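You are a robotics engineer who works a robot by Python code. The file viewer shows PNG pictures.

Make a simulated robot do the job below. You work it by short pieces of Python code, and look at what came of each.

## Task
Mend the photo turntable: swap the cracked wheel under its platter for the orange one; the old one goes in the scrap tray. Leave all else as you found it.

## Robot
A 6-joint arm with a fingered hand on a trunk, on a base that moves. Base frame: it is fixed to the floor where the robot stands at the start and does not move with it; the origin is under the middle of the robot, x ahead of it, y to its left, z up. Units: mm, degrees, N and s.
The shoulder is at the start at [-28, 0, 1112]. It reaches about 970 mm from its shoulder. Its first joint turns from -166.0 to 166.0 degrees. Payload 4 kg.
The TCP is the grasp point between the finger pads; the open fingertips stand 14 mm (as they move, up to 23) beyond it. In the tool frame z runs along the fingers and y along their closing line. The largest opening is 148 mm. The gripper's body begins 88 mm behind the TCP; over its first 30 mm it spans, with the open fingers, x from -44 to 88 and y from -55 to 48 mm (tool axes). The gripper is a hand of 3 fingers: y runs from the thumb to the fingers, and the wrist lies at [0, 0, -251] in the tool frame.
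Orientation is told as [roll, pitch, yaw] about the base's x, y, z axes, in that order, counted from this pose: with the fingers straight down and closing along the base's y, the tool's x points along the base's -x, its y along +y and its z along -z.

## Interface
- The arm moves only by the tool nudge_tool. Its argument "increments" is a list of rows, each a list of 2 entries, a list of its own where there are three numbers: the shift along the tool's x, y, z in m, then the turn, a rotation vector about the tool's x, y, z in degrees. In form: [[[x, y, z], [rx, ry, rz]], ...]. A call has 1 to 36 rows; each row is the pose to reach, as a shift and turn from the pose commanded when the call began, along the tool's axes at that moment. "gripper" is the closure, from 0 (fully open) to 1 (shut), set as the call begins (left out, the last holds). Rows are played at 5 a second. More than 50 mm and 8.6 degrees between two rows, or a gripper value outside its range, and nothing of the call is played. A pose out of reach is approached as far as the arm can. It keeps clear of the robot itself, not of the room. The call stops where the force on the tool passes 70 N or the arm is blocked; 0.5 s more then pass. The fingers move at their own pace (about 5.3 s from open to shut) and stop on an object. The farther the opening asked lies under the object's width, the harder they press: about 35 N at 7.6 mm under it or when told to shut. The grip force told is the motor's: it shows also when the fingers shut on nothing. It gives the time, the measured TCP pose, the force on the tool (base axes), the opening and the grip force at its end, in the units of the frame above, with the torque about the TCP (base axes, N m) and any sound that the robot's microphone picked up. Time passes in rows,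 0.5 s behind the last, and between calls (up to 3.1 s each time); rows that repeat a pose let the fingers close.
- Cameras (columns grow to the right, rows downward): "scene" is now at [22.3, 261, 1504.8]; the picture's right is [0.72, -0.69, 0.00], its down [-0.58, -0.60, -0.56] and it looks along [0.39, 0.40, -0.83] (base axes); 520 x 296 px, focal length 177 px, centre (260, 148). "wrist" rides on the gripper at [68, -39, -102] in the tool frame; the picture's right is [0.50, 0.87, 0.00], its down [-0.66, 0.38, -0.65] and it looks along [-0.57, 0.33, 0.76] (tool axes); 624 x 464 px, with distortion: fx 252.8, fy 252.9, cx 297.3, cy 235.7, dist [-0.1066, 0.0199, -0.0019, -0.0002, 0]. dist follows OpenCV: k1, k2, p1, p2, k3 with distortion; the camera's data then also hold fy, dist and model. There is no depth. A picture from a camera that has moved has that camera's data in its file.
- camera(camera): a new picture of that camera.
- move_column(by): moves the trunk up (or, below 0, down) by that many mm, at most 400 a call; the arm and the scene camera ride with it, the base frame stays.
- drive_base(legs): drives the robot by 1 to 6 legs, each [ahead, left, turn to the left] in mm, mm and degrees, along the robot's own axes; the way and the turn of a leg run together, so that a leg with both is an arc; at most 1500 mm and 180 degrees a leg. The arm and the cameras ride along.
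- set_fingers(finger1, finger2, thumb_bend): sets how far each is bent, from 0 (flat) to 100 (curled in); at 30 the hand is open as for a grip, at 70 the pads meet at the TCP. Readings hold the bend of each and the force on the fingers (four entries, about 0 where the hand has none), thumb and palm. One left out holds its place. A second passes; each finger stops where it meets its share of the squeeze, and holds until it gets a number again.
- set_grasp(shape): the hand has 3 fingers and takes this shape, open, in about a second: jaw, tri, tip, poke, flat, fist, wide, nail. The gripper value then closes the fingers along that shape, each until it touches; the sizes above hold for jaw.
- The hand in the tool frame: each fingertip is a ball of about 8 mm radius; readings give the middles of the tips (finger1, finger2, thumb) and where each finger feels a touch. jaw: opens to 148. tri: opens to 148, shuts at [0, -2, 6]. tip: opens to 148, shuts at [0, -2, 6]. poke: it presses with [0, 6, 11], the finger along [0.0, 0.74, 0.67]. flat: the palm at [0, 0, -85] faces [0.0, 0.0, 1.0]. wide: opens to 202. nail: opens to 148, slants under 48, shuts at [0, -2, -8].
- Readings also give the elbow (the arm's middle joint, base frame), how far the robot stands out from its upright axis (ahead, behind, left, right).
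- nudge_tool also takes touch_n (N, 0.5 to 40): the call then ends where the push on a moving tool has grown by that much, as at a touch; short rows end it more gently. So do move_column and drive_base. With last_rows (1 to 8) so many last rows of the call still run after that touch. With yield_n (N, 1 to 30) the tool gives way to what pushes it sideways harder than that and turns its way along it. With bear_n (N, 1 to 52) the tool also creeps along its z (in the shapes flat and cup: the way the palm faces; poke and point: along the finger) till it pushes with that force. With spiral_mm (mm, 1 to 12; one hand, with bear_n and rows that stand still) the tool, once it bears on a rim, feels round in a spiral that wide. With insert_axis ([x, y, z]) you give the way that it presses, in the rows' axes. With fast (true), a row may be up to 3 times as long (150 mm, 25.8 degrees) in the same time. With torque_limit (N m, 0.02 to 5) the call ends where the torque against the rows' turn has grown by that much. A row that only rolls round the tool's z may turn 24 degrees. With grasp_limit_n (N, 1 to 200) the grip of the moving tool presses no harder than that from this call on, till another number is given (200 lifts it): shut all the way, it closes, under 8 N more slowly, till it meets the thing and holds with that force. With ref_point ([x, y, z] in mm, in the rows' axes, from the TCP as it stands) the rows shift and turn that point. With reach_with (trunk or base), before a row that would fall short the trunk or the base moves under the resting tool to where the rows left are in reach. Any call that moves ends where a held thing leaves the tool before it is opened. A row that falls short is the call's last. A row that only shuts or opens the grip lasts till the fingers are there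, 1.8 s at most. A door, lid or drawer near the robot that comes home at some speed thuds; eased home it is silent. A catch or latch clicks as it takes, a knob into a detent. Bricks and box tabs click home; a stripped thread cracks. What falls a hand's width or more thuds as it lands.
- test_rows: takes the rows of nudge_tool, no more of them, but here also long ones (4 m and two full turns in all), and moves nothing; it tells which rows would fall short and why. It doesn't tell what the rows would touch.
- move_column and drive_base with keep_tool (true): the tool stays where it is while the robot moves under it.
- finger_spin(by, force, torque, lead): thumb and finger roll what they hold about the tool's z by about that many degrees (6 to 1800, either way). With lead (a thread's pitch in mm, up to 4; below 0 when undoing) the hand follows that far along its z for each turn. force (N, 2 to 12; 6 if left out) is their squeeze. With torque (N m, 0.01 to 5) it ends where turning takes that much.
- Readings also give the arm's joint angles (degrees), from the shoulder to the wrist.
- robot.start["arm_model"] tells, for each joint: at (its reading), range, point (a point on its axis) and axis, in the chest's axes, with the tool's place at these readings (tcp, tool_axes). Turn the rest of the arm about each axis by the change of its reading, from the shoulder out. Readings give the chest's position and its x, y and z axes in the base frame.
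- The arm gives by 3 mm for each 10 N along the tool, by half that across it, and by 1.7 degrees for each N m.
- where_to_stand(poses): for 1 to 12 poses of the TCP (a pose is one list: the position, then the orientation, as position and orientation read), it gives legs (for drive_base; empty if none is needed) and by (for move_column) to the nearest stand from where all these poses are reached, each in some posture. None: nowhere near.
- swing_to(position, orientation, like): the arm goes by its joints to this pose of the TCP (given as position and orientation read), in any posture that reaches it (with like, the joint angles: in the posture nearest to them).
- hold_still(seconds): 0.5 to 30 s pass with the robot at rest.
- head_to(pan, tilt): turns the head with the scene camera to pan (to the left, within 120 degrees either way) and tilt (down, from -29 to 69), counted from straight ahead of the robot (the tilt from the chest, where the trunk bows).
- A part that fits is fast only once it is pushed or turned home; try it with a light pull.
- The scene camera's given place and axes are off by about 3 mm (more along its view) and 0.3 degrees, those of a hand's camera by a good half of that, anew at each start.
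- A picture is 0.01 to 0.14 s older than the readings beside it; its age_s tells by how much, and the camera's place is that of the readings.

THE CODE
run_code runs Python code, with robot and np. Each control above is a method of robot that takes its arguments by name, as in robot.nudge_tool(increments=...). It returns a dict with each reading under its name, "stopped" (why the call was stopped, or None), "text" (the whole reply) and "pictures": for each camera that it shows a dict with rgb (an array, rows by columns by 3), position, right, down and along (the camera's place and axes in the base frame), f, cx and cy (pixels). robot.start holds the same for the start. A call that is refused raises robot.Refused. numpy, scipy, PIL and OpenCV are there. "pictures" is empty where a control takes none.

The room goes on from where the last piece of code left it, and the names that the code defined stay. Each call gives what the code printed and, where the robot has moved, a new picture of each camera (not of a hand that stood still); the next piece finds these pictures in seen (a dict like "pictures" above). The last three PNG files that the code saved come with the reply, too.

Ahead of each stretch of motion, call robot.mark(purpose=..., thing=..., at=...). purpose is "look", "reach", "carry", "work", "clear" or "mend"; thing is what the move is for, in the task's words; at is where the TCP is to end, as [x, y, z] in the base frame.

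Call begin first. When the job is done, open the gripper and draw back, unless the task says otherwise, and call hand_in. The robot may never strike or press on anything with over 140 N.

Request:
begin()

```text
The code runs in /workdir/runs/start0.
clock: 0.0
position: [408.6, -42.0, 1130.4]
orientation: [0.1, 0.0, 0.0]
contact_force: [-0.3, 0.3, -0.2]
ft_torque: [0.02, 0.01, 0.02]
opening: 148.0
grasp_force: 0.1
shape: jaw
bend: [30.0, 30.0, 30.0]
finger forces: [0.1, 0.0, 0.0, 0.1, 0.0, 0.0]
fingertips: [[71.4, 41.0, 5.7], [-71.5, 41.2, 5.6], [-0.3, -81.7, 5.7]]
joint angles: [6.1, 1.7, 0.0, 101.8, 1.0, 68.2, -96.4]
elbow: [74.2, -4.1, 1474.0]
trunk travel left (down, up): [-263.0, 54.0]
robot x, y, heading: [1.2, -1.2, 0.1]
stands out: [490.0, 286.0, 408.0, 260.0]
chest position: [-57.9, 0.1, 1116.7]
chest axes: [[0.9896, 0.0, -0.144], [0.0, 1.0, 0.0], [0.144, 0.0, 0.9896]]
head pan, tilt: [46.0, 56.2]
at 0 s; pictures: scene, wrist
```

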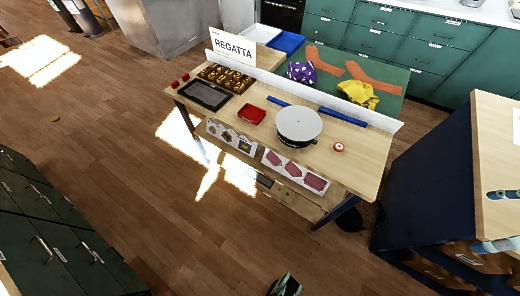

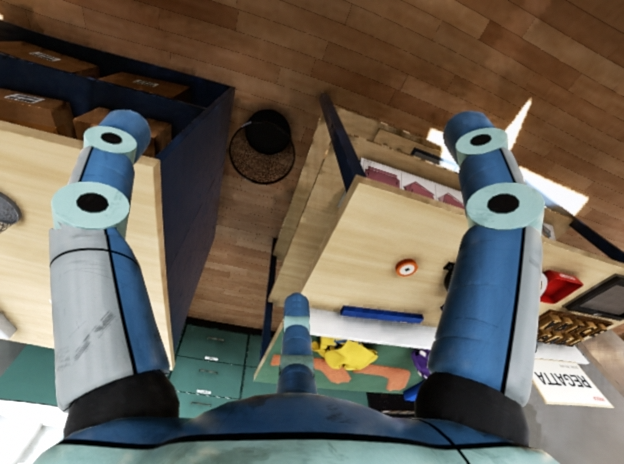

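```python
from PIL import Image
import cv2
print(robot.start.keys())
print(robot.start['arm_model'])
for k,v in robot.start['pictures'].items():
    print(k,{a:b for a,b in v.items() if a!='rgb'})
def crop(p,box,s,name):
    im=Image.fromarray(p['rgb']).crop(box); im=im.resize((im.width*s,im.height*s),Image.BICUBIC); im.save(name)
S0=robot.start['pictures']['scene'];W0=robot.start['pictures']['wrist']
crop(S0,(150,10,420,240),5,'a.png')
crop(W0,(290,140,624,420),4,'b.png')
print(robot.start['text'])
```

```text
dict_keys(['stopped', 'text', 'clock', 'position', 'orientation', 'contact_force', 'ft_torque', 'opening', 'grasp_force', 'shape', 'bend', 'finger forces', 'fingertips', 'joint angles', 'elbow', 'trunk travel left (down, up)', 'robot x, y, heading', 'stands out', 'chest position', 'chest axes', 'head pan, tilt', 'pictures', 'arm_model'])
{'at': [6.12, 1.74, 0.0, 101.83, 0.95, 68.18, -96.41], 'range': [[-164.0, 164.0], [-84.0, 118.0], [0.0, 0.0], [2.0, 147.0], [-164.0, 164.0], [-115.0, 115.0], [-172.0, 172.0]], 'point': [[30.0, 0.0, -167.5], [30.0, 0.0, 0.0], [33.4, -0.4, 112.3], [79.1, -5.3, 373.1], [194.8, -17.7, 384.1], [422.0, -42.0, 329.0], [432.1, -42.0, 259.7]], 'axis': [[0.0, 0.0, -1.0], [0.1066, 0.9943, 0.0], [0.0, 0.0, 0.0], [0.1066, 0.9943, 0.0], [0.9666, -0.1037, -0.2346], [0.1105, 0.9937, 0.0162], [0.1443, 0.0001, -0.9895]], 'slides': [False, False, False, False, False, False, False], 'tcp': [458.2, -42.0, 80.9], 'tool_axes': [[-0.9895, 0.0, -0.1443], [0.0, 1.0, 0.0001], [0.1443, 0.0001, -0.9895]]}
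scene {'position': array([  22.3,  261. , 1504.8]), 'right': array([ 0.7197, -0.6943,  0.    ]), 'down': array([-0.5768, -0.5979, -0.5566]), 'along': array([ 0.3865,  0.4006, -0.8308]), 'f': 176.6, 'cx': 260.0, 'cy': 148.0, 'age_s': 0.041}
wrist {'position': array([ 340.,  -81., 1234.]), 'right': array([-4.994e-01,  8.663e-01, -2.000e-04]), 'down': array([0.6553, 0.378 , 0.654 ]), 'along': array([ 0.5667,  0.3265, -0.7565]), 'f': 252.8, 'cx': 297.3, 'cy': 235.7, 'fy': 252.9, 'dist': array([-0.1066,  0.0199, -0.0019, -0.0002,  0.    ]), 'model': 'radial', 'age_s': 0.025}
clock: 0.0
position: [408.6, -42.0, 1130.4]
orientation: [0.1, 0.0, 0.0]
contact_force: [-0.3, 0.3, -0.2]
ft_torque: [0.02, 0.01, 0.02]
opening: 148.0
grasp_force: 0.1
shape: jaw
bend: [30.0, 30.0, 30.0]
finger forces: [0.1, 0.0, 0.0, 0.1, 0.0, 0.0]
fingertips: [[71.4, 41.0, 5.7], [-71.5, 41.2, 5.6], [-0.3, -81.7, 5.7]]
joint angles: [6.1, 1.7, 0.0, 101.8, 1.0, 68.2, -96.4]
elbow: [74.2, -4.1, 1474.0]
trunk travel left (down, up): [-263.0, 54.0]
robot x, y, heading: [1.2, -1.2, 0.1]
stands out: [490.0, 286.0, 408.0, 260.0]
chest position: [-57.9, 0.1, 1116.7]
chest axes: [[0.9896, 0.0, -0.144], [0.0, 1.0, 0.0], [0.144, 0.0, 0.9896]]
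head pan, tilt: [46.0, 56.2]
at 0 s; pictures: a.png, b.png
```

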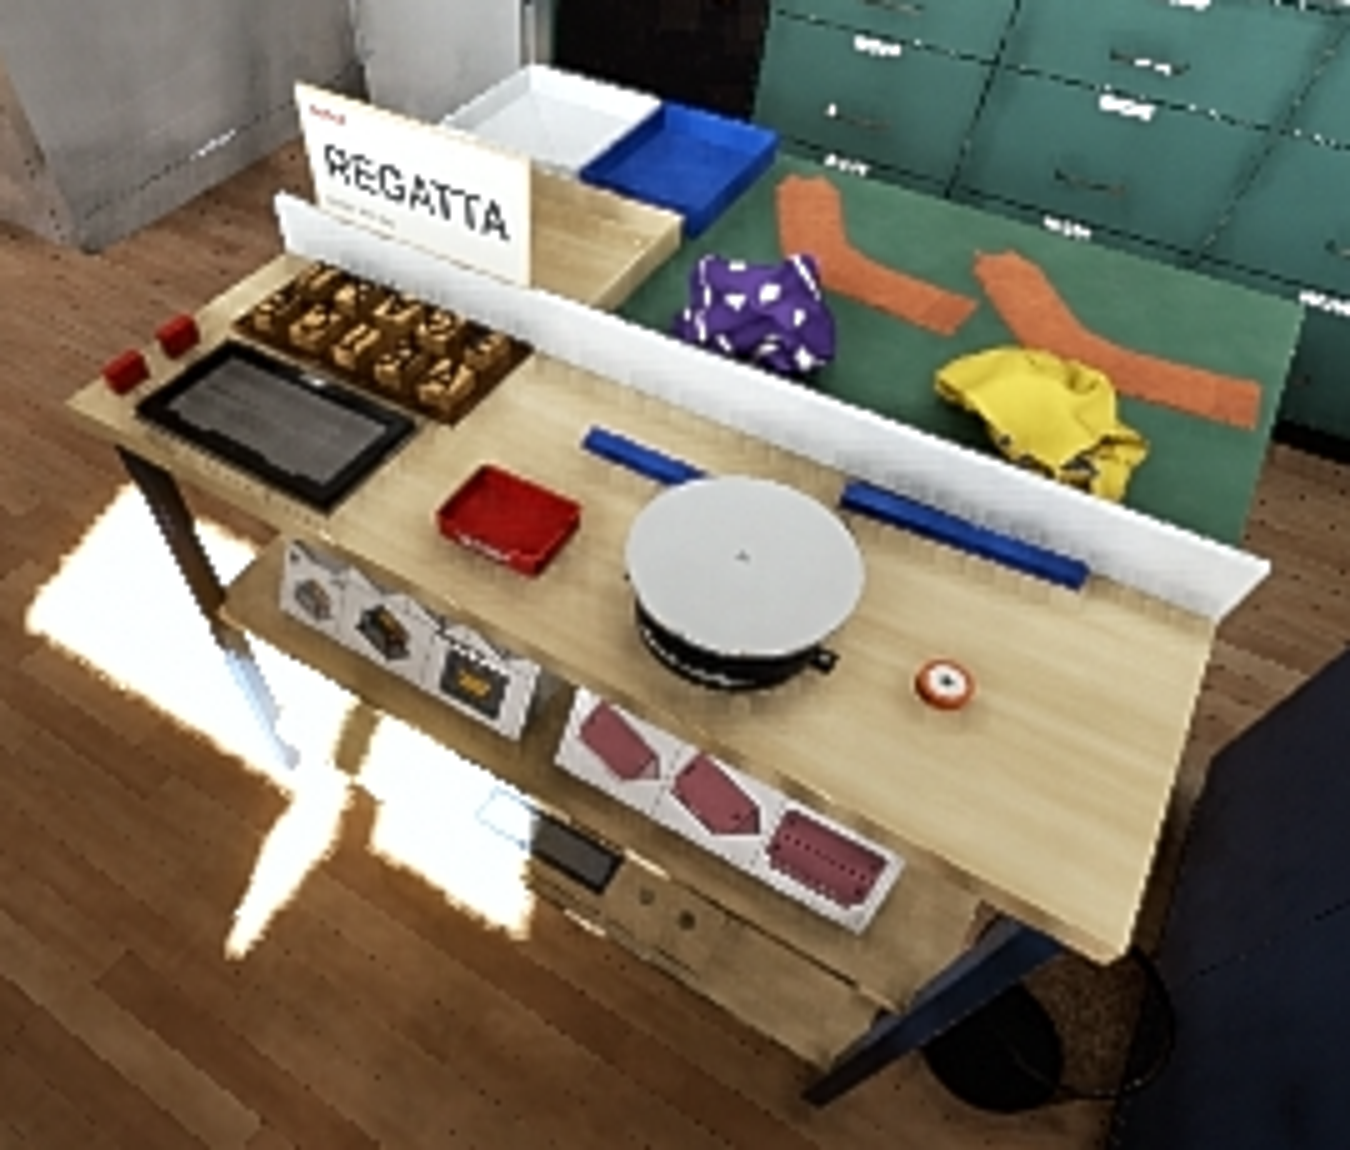

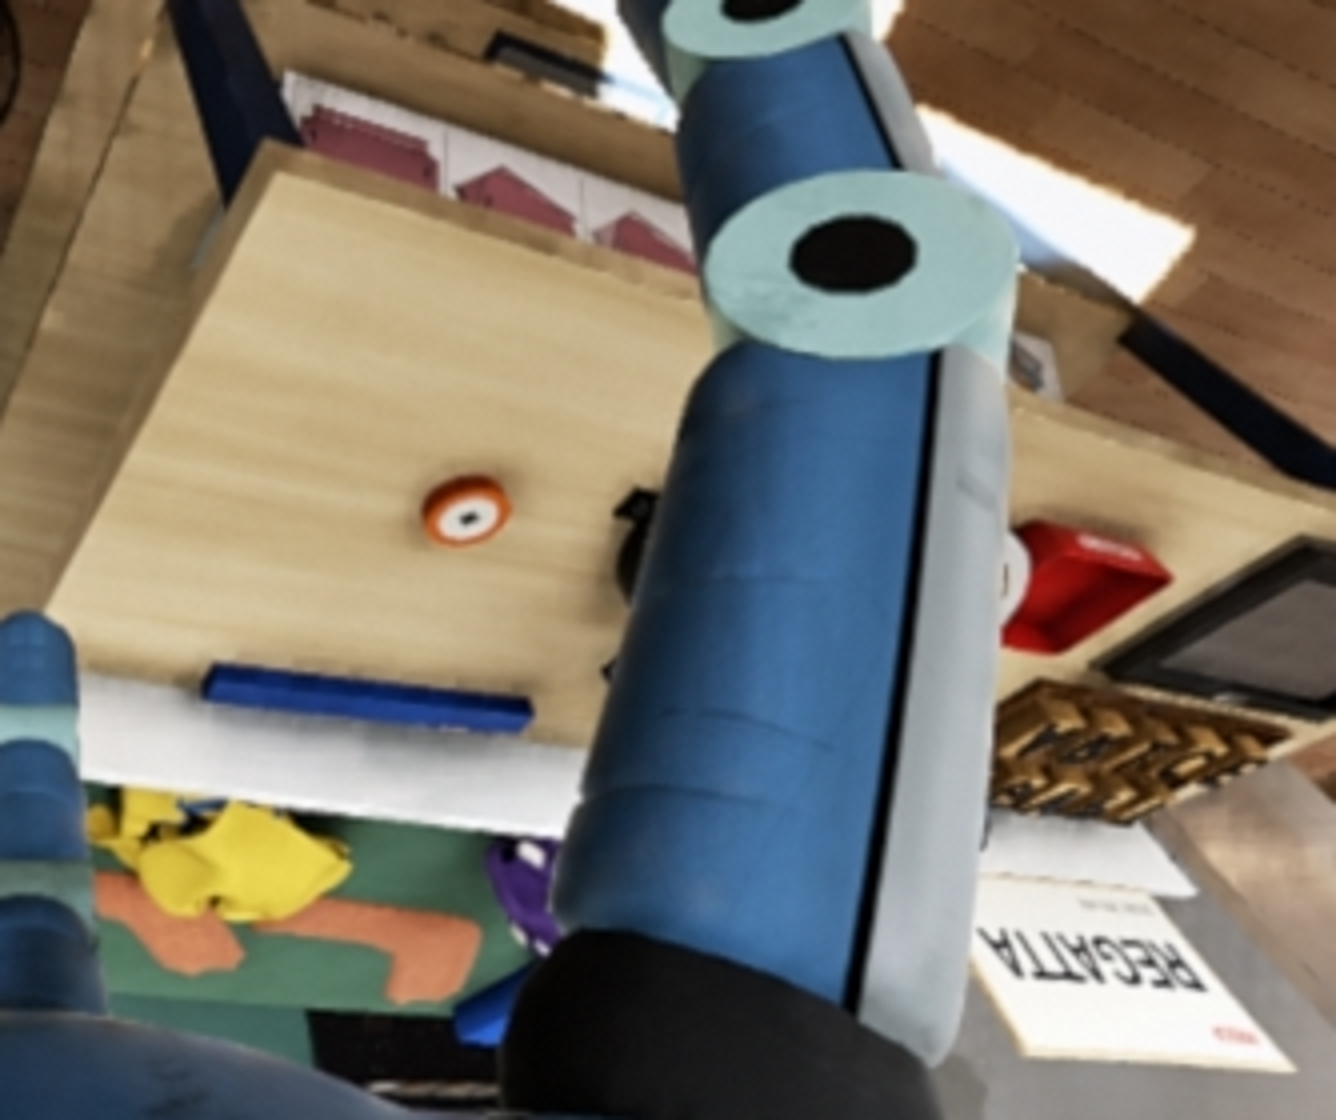

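```python
from scipy.spatial.transform import Rotation as Rot
np.set_printoptions(precision=2,suppress=True,linewidth=150)
def ray(p,uv):
    u,v=uv
    if 'dist' in p:
        K=np.array([[p['f'],0,p['cx']],[0,p['fy'],p['cy']],[0,0,1.]])
        x,y=cv2.undistortPointsIter(np.array([[[u,v]]],float),K,np.array(p['dist'],float),None,None,(3,100,1e-9))[0,0]
    else: x,y=(u-p['cx'])/p['f'],(v-p['cy'])/p['f']
    d=x*np.array(p['right'])+y*np.array(p['down'])+np.array(p['along'])
    return np.array(p['position'],float),d/np.linalg.norm(d)
def onz(p,uv,z):
    o,d=ray(p,uv); return o+d*(z-o[2])/d[2]
def tri(*obs):
    A=np.zeros((3,3));b=np.zeros(3);rs=[ray(p,uv) for p,uv in obs]
    for o,d in rs:
        M=np.eye(3)-np.outer(d,d);A+=M;b+=M@o
    X=np.linalg.solve(A,b)
    return X,[round(float(np.linalg.norm(np.cross(X-o,d))),1) for o,d in rs]
def proj(p,X):
    X=np.atleast_2d(np.array(X,float))-p['position']
    z=X@p['along'];x=X@p['right']/z;y=X@p['down']/z
    if 'dist' in p:
        k1,k2,p1,p2,k3=p['dist'];r2=x*x+y*y;k=1+k1*r2+k2*r2**2+k3*r2**3
        x,y=x*k+2*p1*x*y+p2*(r2+2*x*x),y*k+p1*(r2+2*y*y)+2*p2*x*y
    return np.c_[p['f']*x+p['cx'],p.get('fy',p['f'])*y+p['cy']]
print(tri((S0,(339.2,146.2)),(W0,(407.25,269.5))))
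print(tri((S0,(375,200)),(W0,(358.75,183.75))))
print(tri((S0,(393,134)),(W0,(301,294))))
```

```text
(array([575.17, 334.79, 869.64]), [1.8, 1.8])
(array([469.33, 113.08, 857.33]), [0.8, 0.8])
(array([813.59, 198.89, 848.85]), [13.2, 13.2])
at 0 s; pictures: none, as the robot has not moved
```

```python
def c0(x,y): return (150+x/5,10+y/5)
for n,xy,z in [('corner FR',(1125,950),855),('corner FL',(68,405),855),('BR',(1215,622),855),('tray',(510,515),880),('platter c 920',(743,556),920),('platter c 940',(743,556),940),('plat L',(626,555),930),('plat R',(864,570),930),('base bottom',(735,690),855),('knob',(825,660),865),('blue1',(845,497),865),('blue1e',(1087,572),865),('blue2',(588,435),865)]:
    print(n,onz(S0,c0(*xy),z))
for uv in [(472,90),(477,238),(519,100)]: print(onz(S0,uv,900), onz(S0,uv,1000))
for uv in [(370,251),(388,170),(312,230),(150,292),(55,175)]: print(onz(S0,uv,0))
print(tri((S0,(472,90)),(W0,(172,370))),tri((S0,(477,238)),(W0,(158,160))))
def top(p,z,x0,x1,y0,y1,s,name):
    xs=np.arange(x1,x0,-1/s);ys=np.arange(y1,y0,-1/s)
    X,Y=np.meshgrid(xs,ys,indexing='ij');P=np.c_[X.ravel(),Y.ravel(),np.full(X.size,z)]
    uv=(proj(p,P)-0.5).astype(np.float32).reshape(*X.shape,2)
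    im=cv2.remap(p['rgb'],uv[...,0],uv[...,1],cv2.INTER_CUBIC)
    st=100 if s<2 else 50 if s<5 else 10
    for x in range(int(np.ceil(x0/st)*st),int(x1),st):
        r=int((x1-x)*s);cv2.line(im,(0,r),(15,r),(0,255,0),1);cv2.putText(im,str(x),(16,r+4),0,0.4,(0,255,0))
    for y in range(int(np.ceil(y0/st)*st),int(y1),st):
        c=int((y1-y)*s);cv2.line(im,(c,0),(c,15),(0,255,0),1);cv2.putText(im,str(y),(c-12,26),0,0.4,(0,255,0))
    Image.fromarray(im).save(name);return im
top(S0,855,200,1100,-100,1400,0.8,'a.png')
crop(S0,(260,90,360,170),12,'b.png')
```

```text
corner FR [470.   112.33 855.  ]
corner FL [ 201.74 1231.56  855.  ]
BR [824.67 198.12 855.  ]
tray [428.33 738.43 880.  ]
platter c 920 [517.   527.08 920.  ]
platter c 940 [500.08 517.98 940.  ]
plat L [435.94 594.19 930.  ]
plat R [570.96 439.84 930.  ]
base bottom [442.53 460.55 855.  ]
knob [518.95 422.3  865.  ]
blue1 [701.68 531.06 865.  ]
blue1e [784.62 310.28 865.  ]
blue2 [579.97 779.85 865.  ]
[1366.21   40.26  900.  ] [1144.     76.76 1000.  ]
[ 552.44 -149.94  900.  ] [ 464.79  -81.99 1000.  ]
[1445.29 -144.1   900.  ] [1210.01  -77.12 1000.  ]
[ 671.37 -234.66    0.  ]
[1420.35  -35.09    0.  ]
[479.02 148.47   0.  ]
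[-600.99  665.75    0.  ]
[-860.18 2093.16    0.  ]
(array([1528.76,    8.45,  839.09]), [12.6, 12.6]) (array([ 622.56, -205.55,  818.41]), [1.2, 1.2])
at 0 s; pictures: a.png, b.png
```

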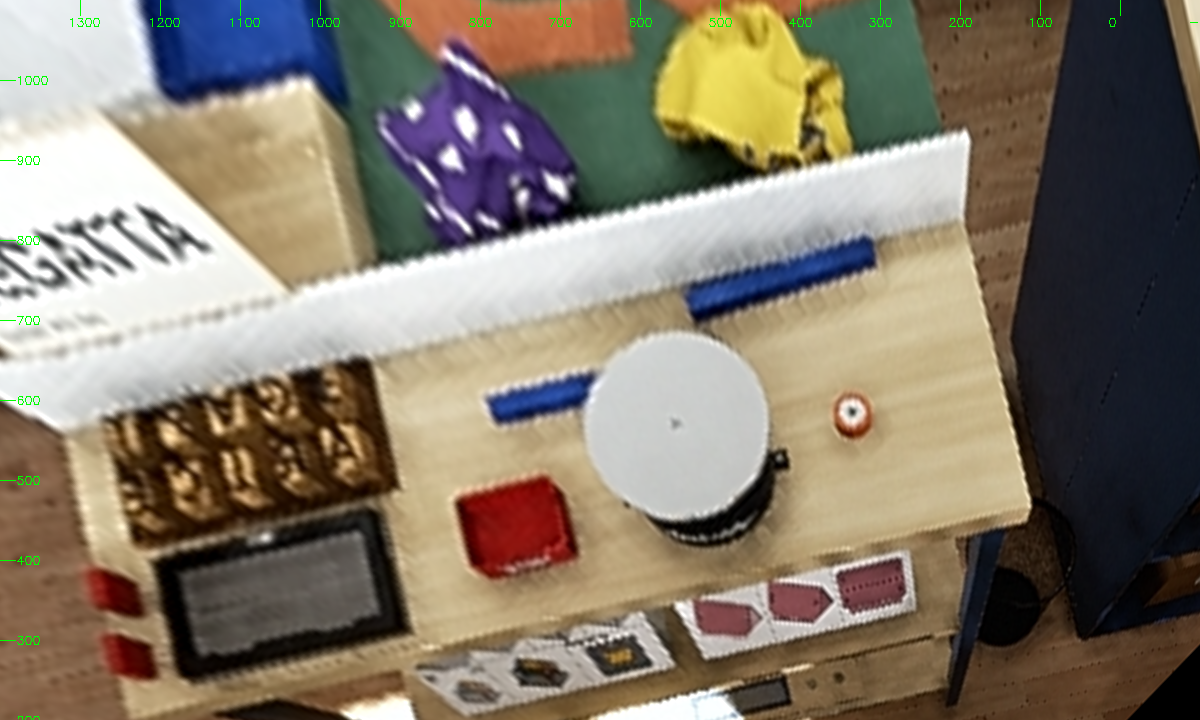

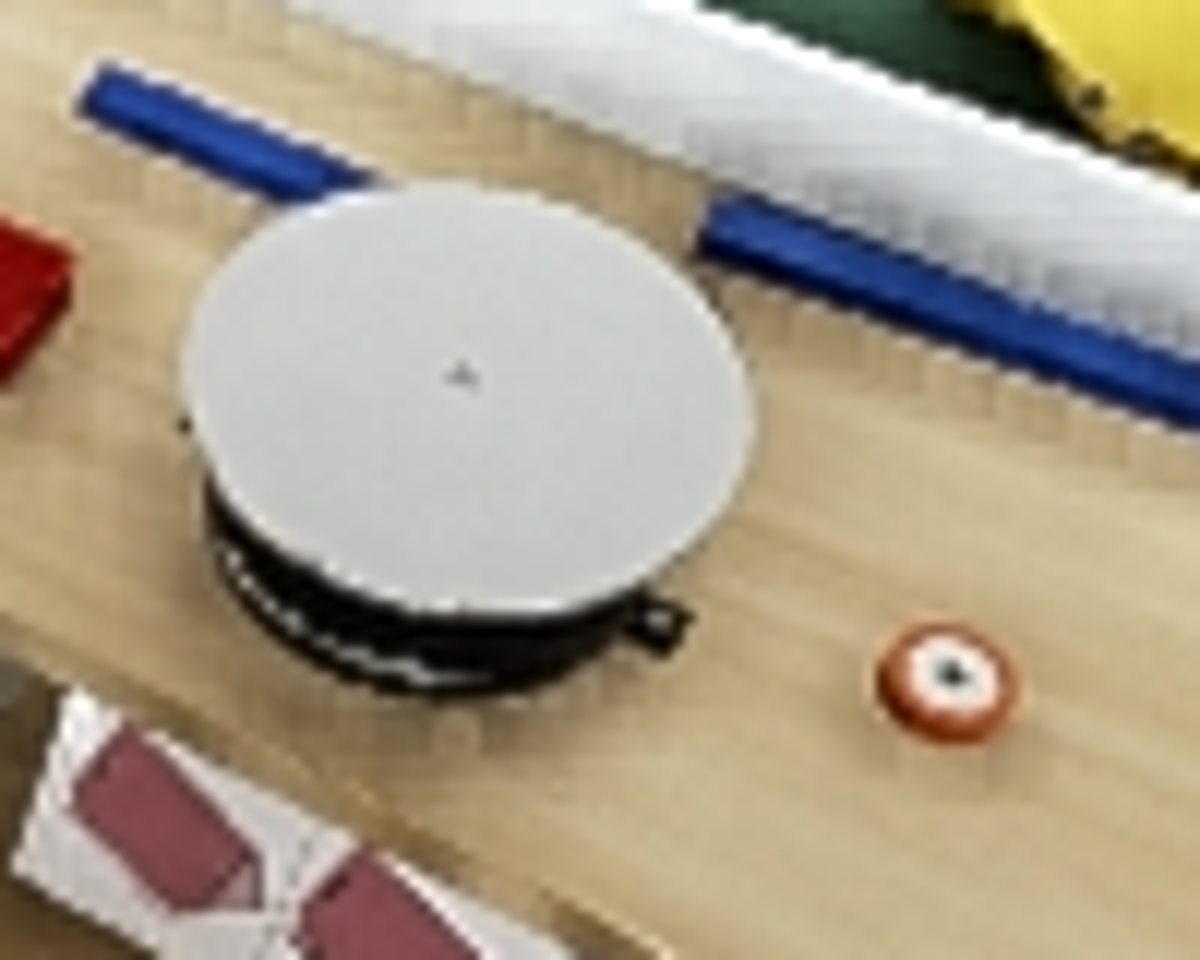

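```python
print(tri((S0,(322.4,196.4)),(W0,(361.5,158))))
robot.mark(purpose='reach',thing='photo turntable platter',at=[362,382,1130])
r=robot.drive_base(legs=[[-5,331,13.5]]);print(r['text'])
r=robot.head_to(pan=-18,tilt=48);print(r['text'])
```

```text
(array([519.79, 252.38, 492.4 ]), [0.5, 0.5])
clock: 3.4
position: [364.9, 384.8, 1131.2]
orientation: [-0.1, 0.0, 12.7]
contact_force: [0.1, 0.8, 0.4]
ft_torque: [-0.02, -0.02, 0.02]
opening: 148.0
grasp_force: 0.0
shape: jaw
bend: [30.0, 30.0, 30.0]
finger forces: [0.0, 0.1, 0.0, 0.0, 0.0, 0.0]
fingertips: [[71.4, 41.0, 5.7], [-71.5, 41.2, 5.6], [-0.3, -81.7, 5.7]]
joint angles: [6.1, 1.7, 0.0, 101.8, 0.9, 68.2, -96.4]
elbow: [31.4, 344.0, 1473.5]
trunk travel left (down, up): [-263.0, 54.0]
robot x, y, heading: [-40.6, 334.5, 12.6]
stands out: [490.0, 286.0, 409.0, 260.0]
chest position: [-98.0, 322.8, 1117.6]
chest axes: [[0.9653, 0.218, -0.144], [-0.2204, 0.9754, -0.0004], [0.1404, 0.0322, 0.9896]]
head pan, tilt: [46.0, 56.2]
clock: 5.1
position: [365.7, 383.7, 1131.2]
orientation: [0.0, 0.0, 12.7]
contact_force: [-0.6, -0.5, 1.1]
ft_torque: [0.03, -0.01, 0.03]
opening: 148.0
grasp_force: 0.0
shape: jaw
bend: [30.0, 30.0, 30.0]
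finger forces: [0.1, 0.0, 0.1, 0.1, 0.1, 0.1]
fingertips: [[71.4, 41.0, 5.7], [-71.5, 41.2, 5.6], [-0.3, -81.7, 5.7]]
joint angles: [6.1, 1.7, 0.0, 101.8, 1.0, 68.2, -96.4]
elbow: [31.4, 344.0, 1473.5]
trunk travel left (down, up): [-263.0, 54.0]
robot x, y, heading: [-40.5, 334.2, 12.6]
stands out: [490.0, 286.0, 354.0, 260.0]
chest position: [-97.2, 322.9, 1116.5]
chest axes: [[0.9653, 0.2179, -0.144], [-0.2202, 0.9755, 0.0], [0.1405, 0.0317, 0.9896]]
head pan, tilt: [-18.0, 48.0]
at 5 s; pictures: scene, wrist
```

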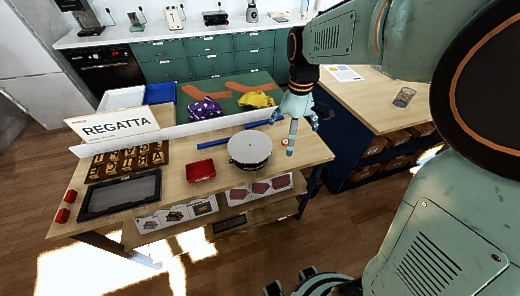

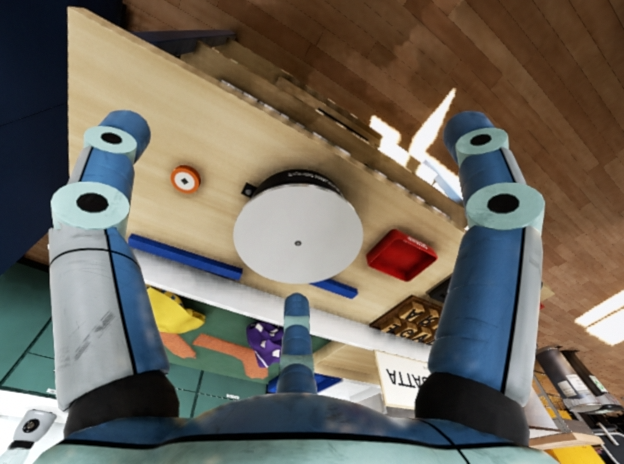

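```python
S1=seen['scene'];W1=seen['wrist']
def avg(cam,n=6):
    ps=[robot.camera(camera=cam)['pictures'][cam] for i in range(n)]
    p=dict(ps[-1]);p['rgb']=np.mean([q['rgb'] for q in ps],0).round().astype(np.uint8);return p
S1=avg('scene');W1=avg('wrist')
print(S1['position'],W1['position'])
crop(W1,(160,150,380,310),6,'a.png')
crop(S1,(180,90,340,210),8,'b.png')
crop(W1,(340,200,460,300),8,'c.png')
```

```text
[ -36.1  526.5 1515.4] [ 306.9  331.6 1233.5]
at 5 s; pictures: a.png, b.png, c.png
```

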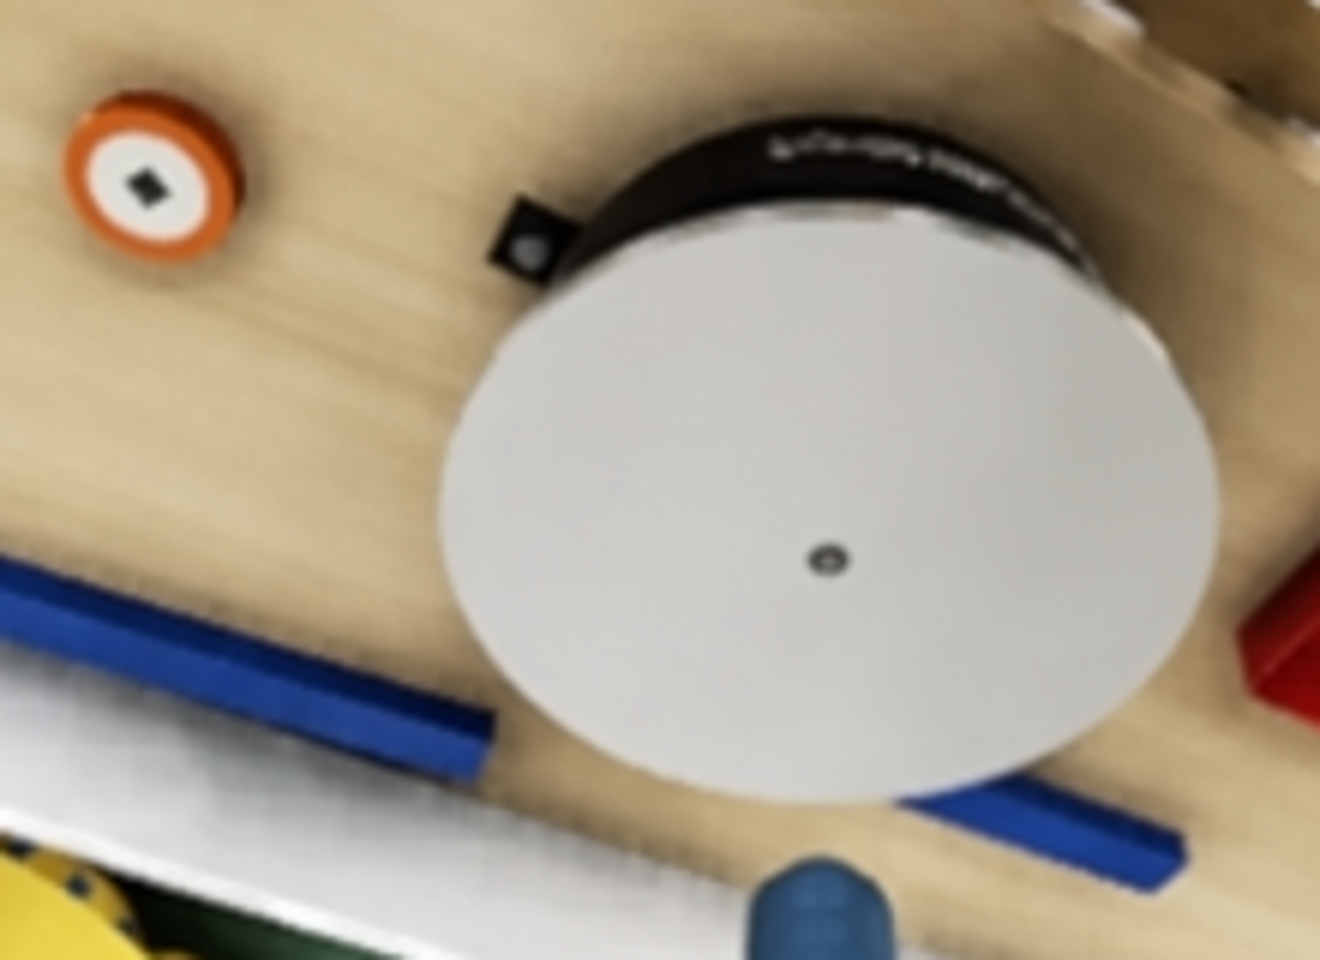

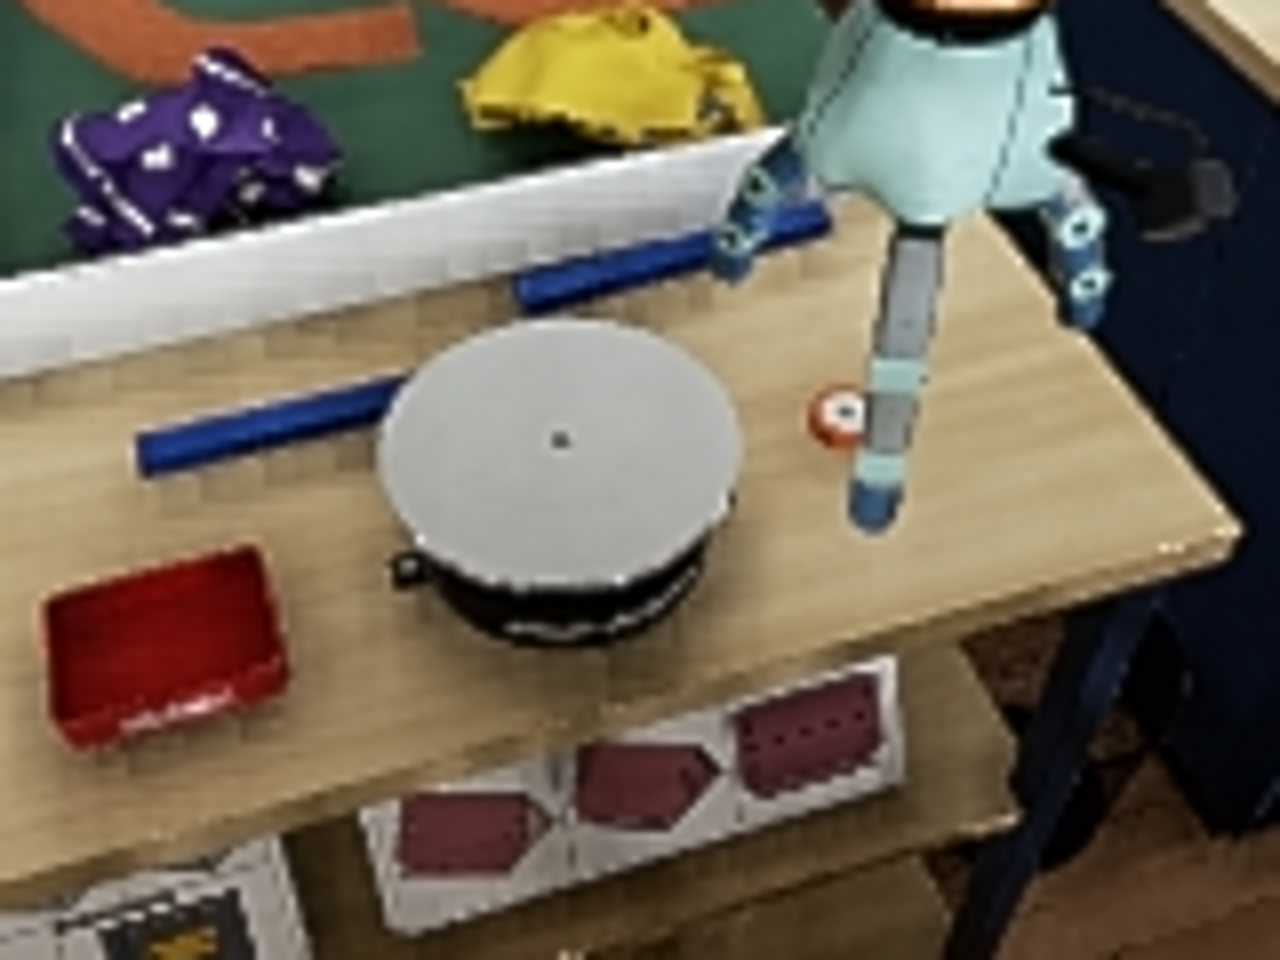

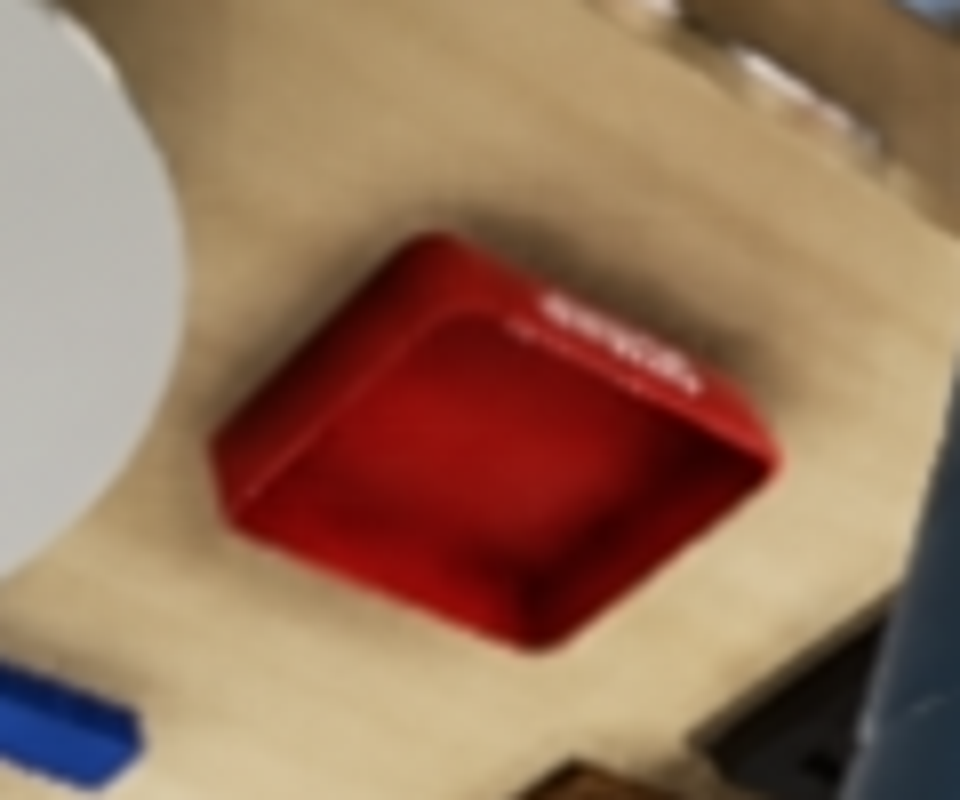

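```python
def w1(x,y): return (160+x/6,150+y/6)
def s1(x,y): return (180+x/8,90+y/8)
print('centre',tri((W1,w1(828,560)),(S1,s1(561,439)),(S0,(260+461/12,90+375/12))),tri((W1,w1(828,560)),(S1,s1(561,439))),tri((S1,s1(561,439)),(S0,(260+461/12,90+375/12))))
print('wheel',tri((W1,w1(148,187)),(S1,s1(846,412)),(S0,(339.2,146.2)),(W0,(407.25,269.5))),tri((W1,w1(148,187)),(W0,(407.25,269.5))))
print('corner',tri((W1,(68.5,7)),(S1,s1(1243,530)),(S0,(375,200)),(W0,(358.75,183.75))))
print('screw',tri((W1,w1(529,252)),(S0,(260+660/12,90+620/12))))
def circ(P):
    P=np.array(P)[:,:2];A=np.c_[2*P,np.ones(len(P))];s=np.linalg.lstsq(A,(P**2).sum(1),rcond=None)[0];R=np.sqrt(s[2]+s[0]**2+s[1]**2)
    return s[:2],round(R,2),np.linalg.norm(P-s[:2],axis=1)-R
pts=[(439,510),(470,630),(560,725),(700,788),(830,804),(960,788),(1100,722),(1190,615),(1219,500),(1190,400),(470,405),(830,220)]
for z in (920,925,930,935): print(z,circ([onz(W1,w1(*p),z) for p in pts]),onz(W1,w1(828,560),z))
pts=[(590,228),(660,165),(750,126),(850,114),(950,135),(1030,185),(1080,245)]
for z in (850,855,860): print('base',z,circ([onz(W1,w1(*p),z) for p in pts]))
pts=[(63,170),(85,225),(160,263),(215,245),(230,205),(195,135),(130,108),(80,125)]
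print('wheel',circ([onz(W1,w1(*p),868) for p in pts]))
top(W1,855,300,900,50,900,1.4,'a.png')
im=Image.fromarray(W1['rgb']).crop((250,160,360,215)).rotate(180).resize((1320,660),Image.LANCZOS);im.save('b.png')
```

```text
centre (array([507.89, 520.99, 932.51]), [1.4, 0.8, 2.1]) (array([509.03, 520.5 , 932.5 ]), [0.3, 0.3]) (array([503.41, 520.32, 936.62]), [1.0, 1.0])
wheel (array([575.89, 334.4 , 868.85]), [4.4, 3.3, 1.8, 2.1]) (array([573.31, 330.13, 874.81]), [0.5, 0.5])
corner (array([467.51, 112.54, 858.24]), [3.7, 3.2, 0.6, 2.2])
screw (array([542.96, 429.7 , 835.95]), [1.0, 1.0])
920 (array([518.21, 529.29]), np.float64(108.8), array([ 0.02,  0.4 ,  0.12, -0.18, -0.22,  0.47,  0.19, -0.94,  0.22,  0.27, -0.65,  0.3 ])) [517.83 528.59 920.  ]
925 (array([514.84, 526.14]), np.float64(107.06), array([ 0.02,  0.39,  0.12, -0.18, -0.22,  0.46,  0.19, -0.93,  0.22,  0.27, -0.64,  0.29])) [514.46 525.45 925.  ]
930 (array([511.47, 522.98]), np.float64(105.33), array([ 0.02,  0.39,  0.12, -0.18, -0.21,  0.46,  0.19, -0.91,  0.21,  0.27, -0.63,  0.29])) [511.1  522.31 930.  ]
935 (array([508.1 , 519.83]), np.float64(103.59), array([ 0.02,  0.38,  0.11, -0.18, -0.21,  0.45,  0.18, -0.9 ,  0.21,  0.26, -0.62,  0.28])) [507.73 519.17 935.  ]
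base 850 (array([505.52, 518.49]), np.float64(85.16), array([ 0.39, -0.41, -0.43,  0.29,  0.45, -0.15, -0.13]))
base 855 (array([502.93, 516.05]), np.float64(84.05), array([ 0.38, -0.41, -0.43,  0.29,  0.44, -0.15, -0.13]))
base 860 (array([500.34, 513.61]), np.float64(82.94), array([ 0.38, -0.4 , -0.42,  0.28,  0.43, -0.15, -0.13]))
wheel (array([578.39, 329.94]), np.float64(23.59), array([-0.63,  0.3 ,  0.4 , -0.09, -0.56,  0.23,  0.47, -0.15]))
at 5 s; pictures: a.png, b.png
```

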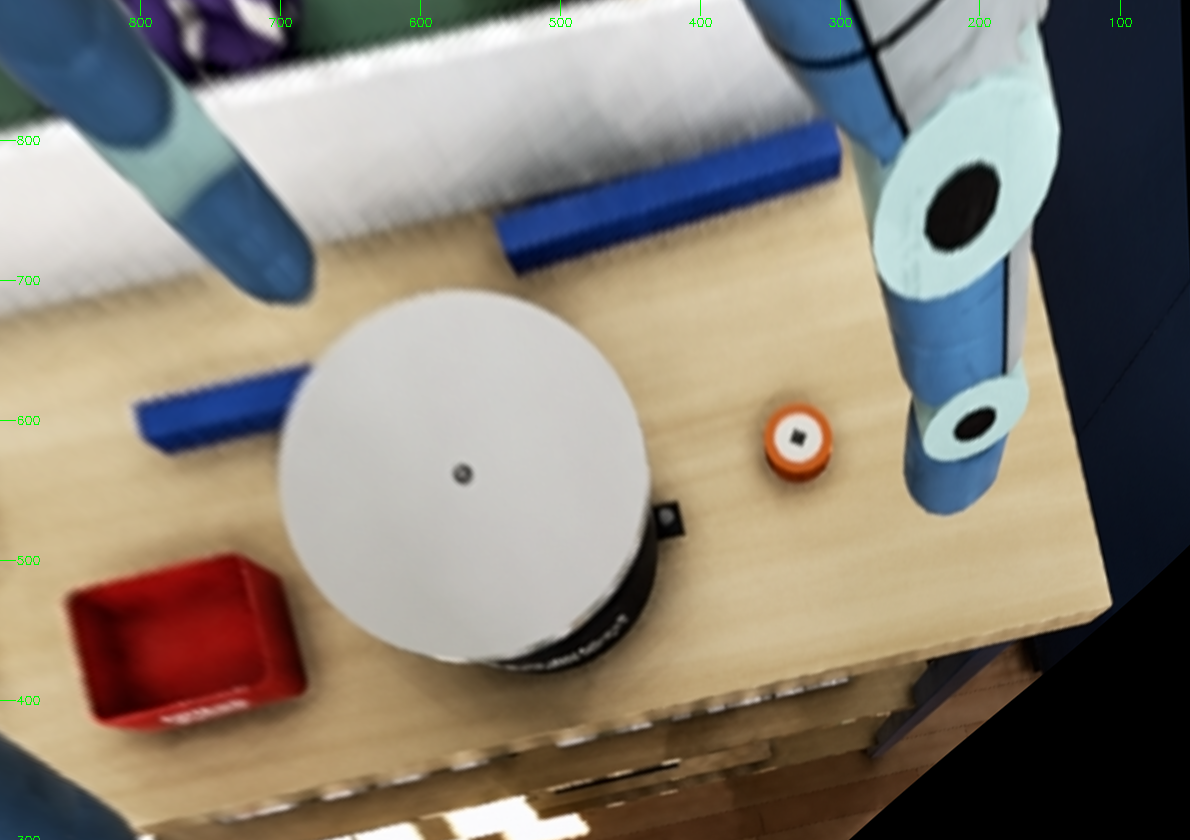

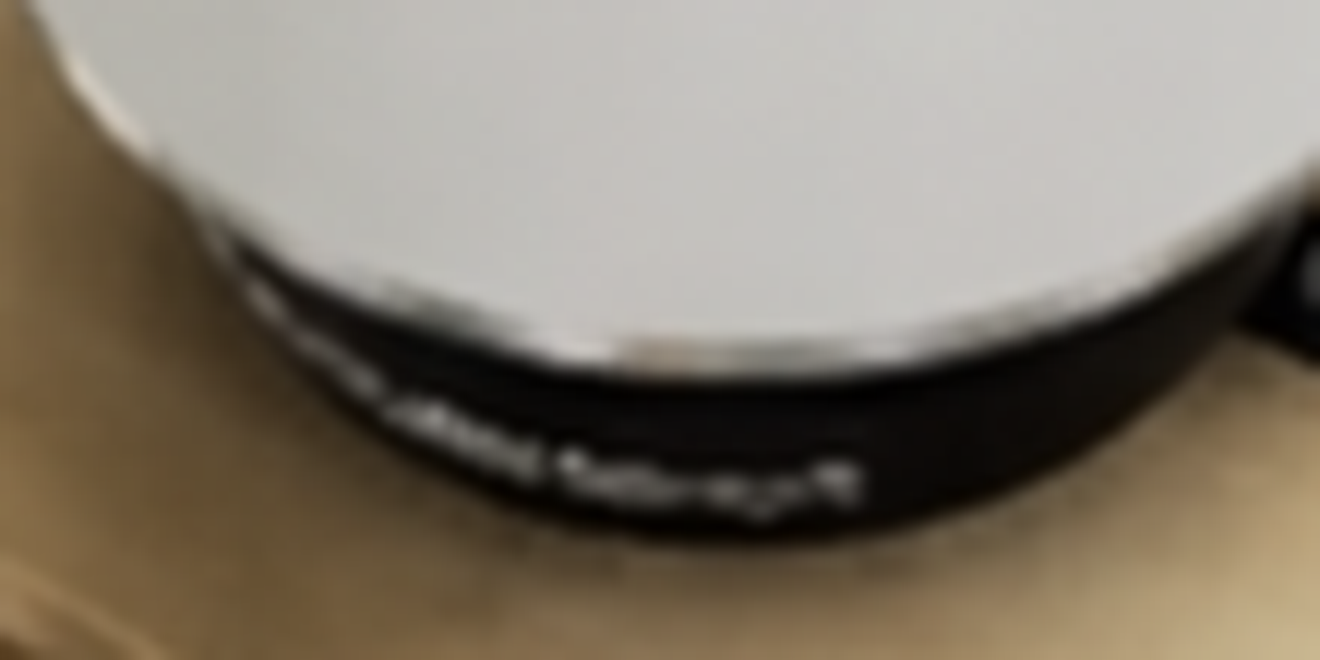

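```python
R0=np.diag([-1.,1,-1])
def Rm(o): return Rot.from_euler('xyz',o,degrees=True).as_matrix()@R0
def show(r,keys=('clock','stopped','position','orientation','contact_force','ft_torque','opening','grasp_force','bend','finger forces','fingertips','joint angles')):
    skip=('elbow','trunk travel','robot x','stands out','chest','head pan')
    print('\n'.join(l for l in r['text'].split('\n') if not l.startswith(skip)));print('--')
Wt=dict(W1);Wt.update(position=np.array([68,-39.,-102]),right=np.array([.5,.866,0]),down=np.array([-.655,.378,-.654]),along=np.array([-.5667,.3265,.7565]))
def f1pt(uv,off):
    o,d=ray(Wt,uv);n=np.array([.5,-.866,0]);e=np.array([.866,.5,0])
    X=o+d*(off-o@n)/(d@n);return np.array([X@e,X[2]])
print(f1pt((503,204),10),f1pt((481,139),9),proj(Wt,[71.4,41,5.7]),f1pt((478,390),0))
robot.mark(purpose='reach',thing='platter',at=[508,520,950])
r=robot.set_fingers(finger1=8,finger2=8,thumb_bend=8);show(r)
```

```text
[ 69.75 -48.84] [ 82.4  -14.58] [[457.48 139.62]] [ 44.25 -86.83]
clock: 6.0
position: [365.7, 383.7, 1131.2]
orientation: [0.0, 0.0, 12.7]
contact_force: [-0.1, -0.4, 0.2]
mean force: [0.04, -0.33, 0.04]
ft_torque: [0.0, 0.01, 0.01]
opening: 169.1
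grasp_force: 0.1
shape: fingers
bend: [8.0, 8.0, 7.0]
finger forces: [0.0, 0.1, 0.0, 0.1, 0.0, 0.1]
fingertips: [[91.8, 54.6, -9.4], [-92.0, 55.5, -8.3], [-0.5, -106.1, -8.9]]
joint angles: [6.1, 1.7, 0.0, 101.8, 1.0, 68.2, -96.4]
--
at 6 s; pictures: scene, wrist
```

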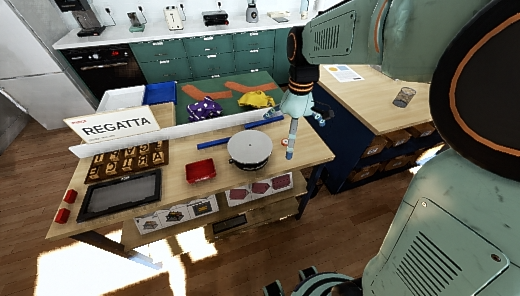

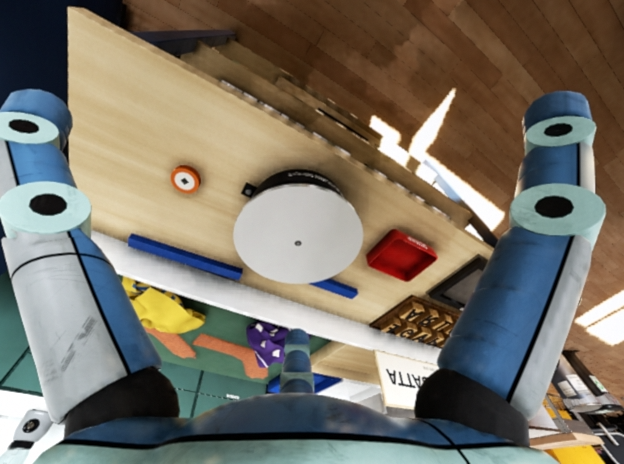

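```python
print(f1pt((554,207),10),f1pt((557,129),9))
r=robot.set_fingers(finger1=0,finger2=0,thumb_bend=0);show(r)
print([np.hypot(*t[:2]) for t in r['fingertips']])
```

```text
[ 77.95 -56.01] [ 99.77 -27.12]
clock: 6.9
position: [365.7, 383.7, 1131.2]
orientation: [0.0, 0.0, 12.7]
contact_force: [-0.2, -0.1, -0.2]
mean force: [-0.01, -0.09, -0.15]
ft_torque: [0.01, 0.0, -0.01]
opening: 179.0
grasp_force: 0.1
shape: fingers
bend: [1.0, 1.0, 1.0]
finger forces: [0.0, 0.1, 0.1, 0.0, 0.0, 0.0]
fingertips: [[96.8, 56.3, -14.6], [-97.2, 56.4, -13.6], [-0.5, -112.0, -14.2]]
joint angles: [6.1, 1.7, 0.0, 101.8, 1.0, 68.2, -96.4]
--
[np.float64(111.98182888308263), np.float64(112.3779337770543), np.float64(112.00111606586785)]
at 7 s; pictures: scene, wrist
```

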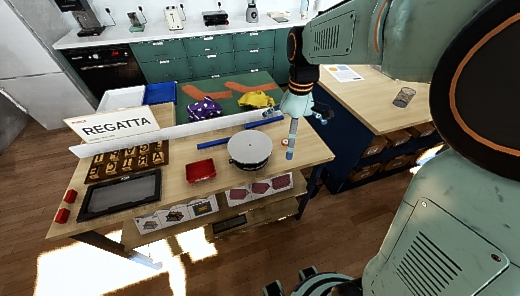

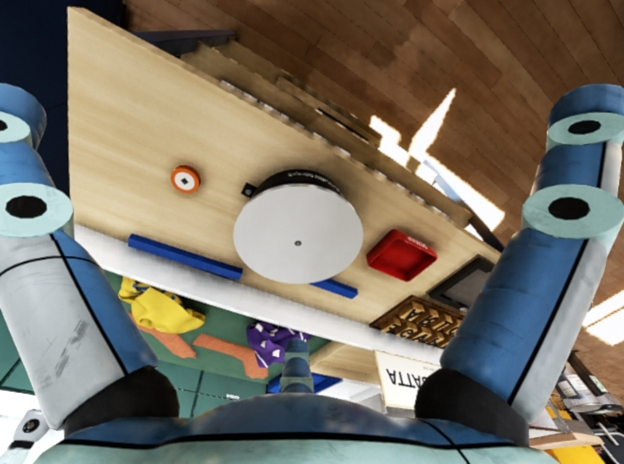

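```python
from scipy.spatial.transform import Slerp
from scipy.interpolate import splprep,splev
last=r
def rows_for(way,ori=None,step=32,rstep=6.5,blend=25,base=None):
    b=base or last
    p0=np.array(b['position'],float);Ra=Rm(b['orientation'])
    P=[p0]+[np.array(w,float) for w in way]
    pts=[P[0]]
    for i in range(1,len(P)-1):
        a,bb,c=P[i-1],P[i],P[i+1];la,lc=np.linalg.norm(a-bb),np.linalg.norm(c-bb)
        k=min(blend,la*.5,lc*.5);A=bb+(a-bb)/la*k;C=bb+(c-bb)/lc*k
        pts+=[(1-t)**2*A+2*t*(1-t)*bb+t*t*C for t in np.linspace(0,1,12)]
    pts=np.array(pts+[P[-1]]);s=np.r_[0,np.cumsum(np.linalg.norm(np.diff(pts,axis=0),axis=1))]
    rv=np.zeros(3) if ori is None else Rot.from_matrix(Ra.T@Rm(ori)).as_rotvec(degrees=True)
    m=max(s[-1]/step,np.linalg.norm(rv)/rstep,1e-6)
    n=1
    while True:
        w=np.array([min(1,(i+1)/3,(n-i)/3) for i in range(n)])
        if w.sum()>=m: break
        n+=1
    f=np.cumsum(w)/w.sum()
    return [[(Ra.T@(np.array([np.interp(t*s[-1],s,pts[:,j]) for j in range(3)])-p0)/1000).tolist(),(rv*t).tolist()] for t in f]
def go(way,ori=None,step=32,rstep=6.5,blend=25,hold=0,**kw):
    global last
    rows=rows_for(way,ori,step,rstep,blend);rows+=[rows[-1]]*hold
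    last=robot.nudge_tool(increments=rows,**kw);show(last);return last
def UV(u,v): return np.array([468.6,106.4])+u*np.array([.974,.225])+v*np.array([-.225,.974])
print(UV(70,70))
for p,o in [([508,520,1010],[0,0,12.7]),([*UV(70,70),1010],[0,0,12.7]),([*UV(70,70),850],[0,0,12.7]),([575,330,865],[0,0,35]),([425,740,890],[0,0,12.7]),([580,540,980],[0,0,12.7])]:
    print(p,robot.test_rows(increments=rows_for([p],o))['text'])
robot.mark(purpose='reach',thing='platter',at=[508,520,921])
go([[508,520,960]],[0,0,12.7]);
```

```text
[521.03 190.33]
[508, 520, 1010] every row is in reach
fingertips at the last pose, as now bent (base frame): [[399.0, 553.0, 1023.0], [590.0, 597.0, 1023.0], [532.0, 411.0, 1023.0]]
[np.float64(521.03), np.float64(190.32999999999998), 1010] every row is in reach
fingertips at the last pose, as now bent (base frame): [[412.0, 224.0, 1023.0], [603.0, 267.0, 1023.0], [545.0, 81.0, 1023.0]]
[np.float64(521.03), np.float64(190.32999999999998), 850] every row is in reach
fingertips at the last pose, as now bent (base frame): [[412.0, 224.0, 863.0], [603.0, 267.0, 863.0], [545.0, 81.0, 863.0]]
[575, 330, 865] every row is in reach
fingertips at the last pose, as now bent (base frame): [[462.0, 320.0, 878.0], [622.0, 432.0, 878.0], [638.0, 239.0, 878.0]]
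[425, 740, 890] every row is in reach
fingertips at the last pose, as now bent (base frame): [[316.0, 773.0, 903.0], [507.0, 816.0, 903.0], [449.0, 631.0, 903.0]]
[580, 540, 980] every row is in reach
fingertips at the last pose, as now bent (base frame): [[471.0, 573.0, 993.0], [662.0, 617.0, 993.0], [604.0, 431.0, 993.0]]
clock: 9.6
position: [508.0, 520.5, 958.1]
orientation: [0.0, 0.0, 12.7]
contact_force: [-0.6, 0.1, -0.1]
ft_torque: [-0.03, -0.01, 0.0]
opening: 178.9
grasp_force: 0.0
shape: fingers
bend: [2.0, 2.0, 1.0]
finger forces: [0.0, 0.1, 0.1, 0.1, 0.0, 0.1]
fingertips: [[96.8, 56.3, -14.6], [-97.2, 56.4, -13.6], [-0.5, -112.0, -14.2]]
joint angles: [-5.8, 36.6, 0.0, 75.4, -1.0, 59.9, -83.8]
joints allow a turn about the tool's z of: [250.0, -80.0]
--
at 10 s; pictures: scene, wrist
```

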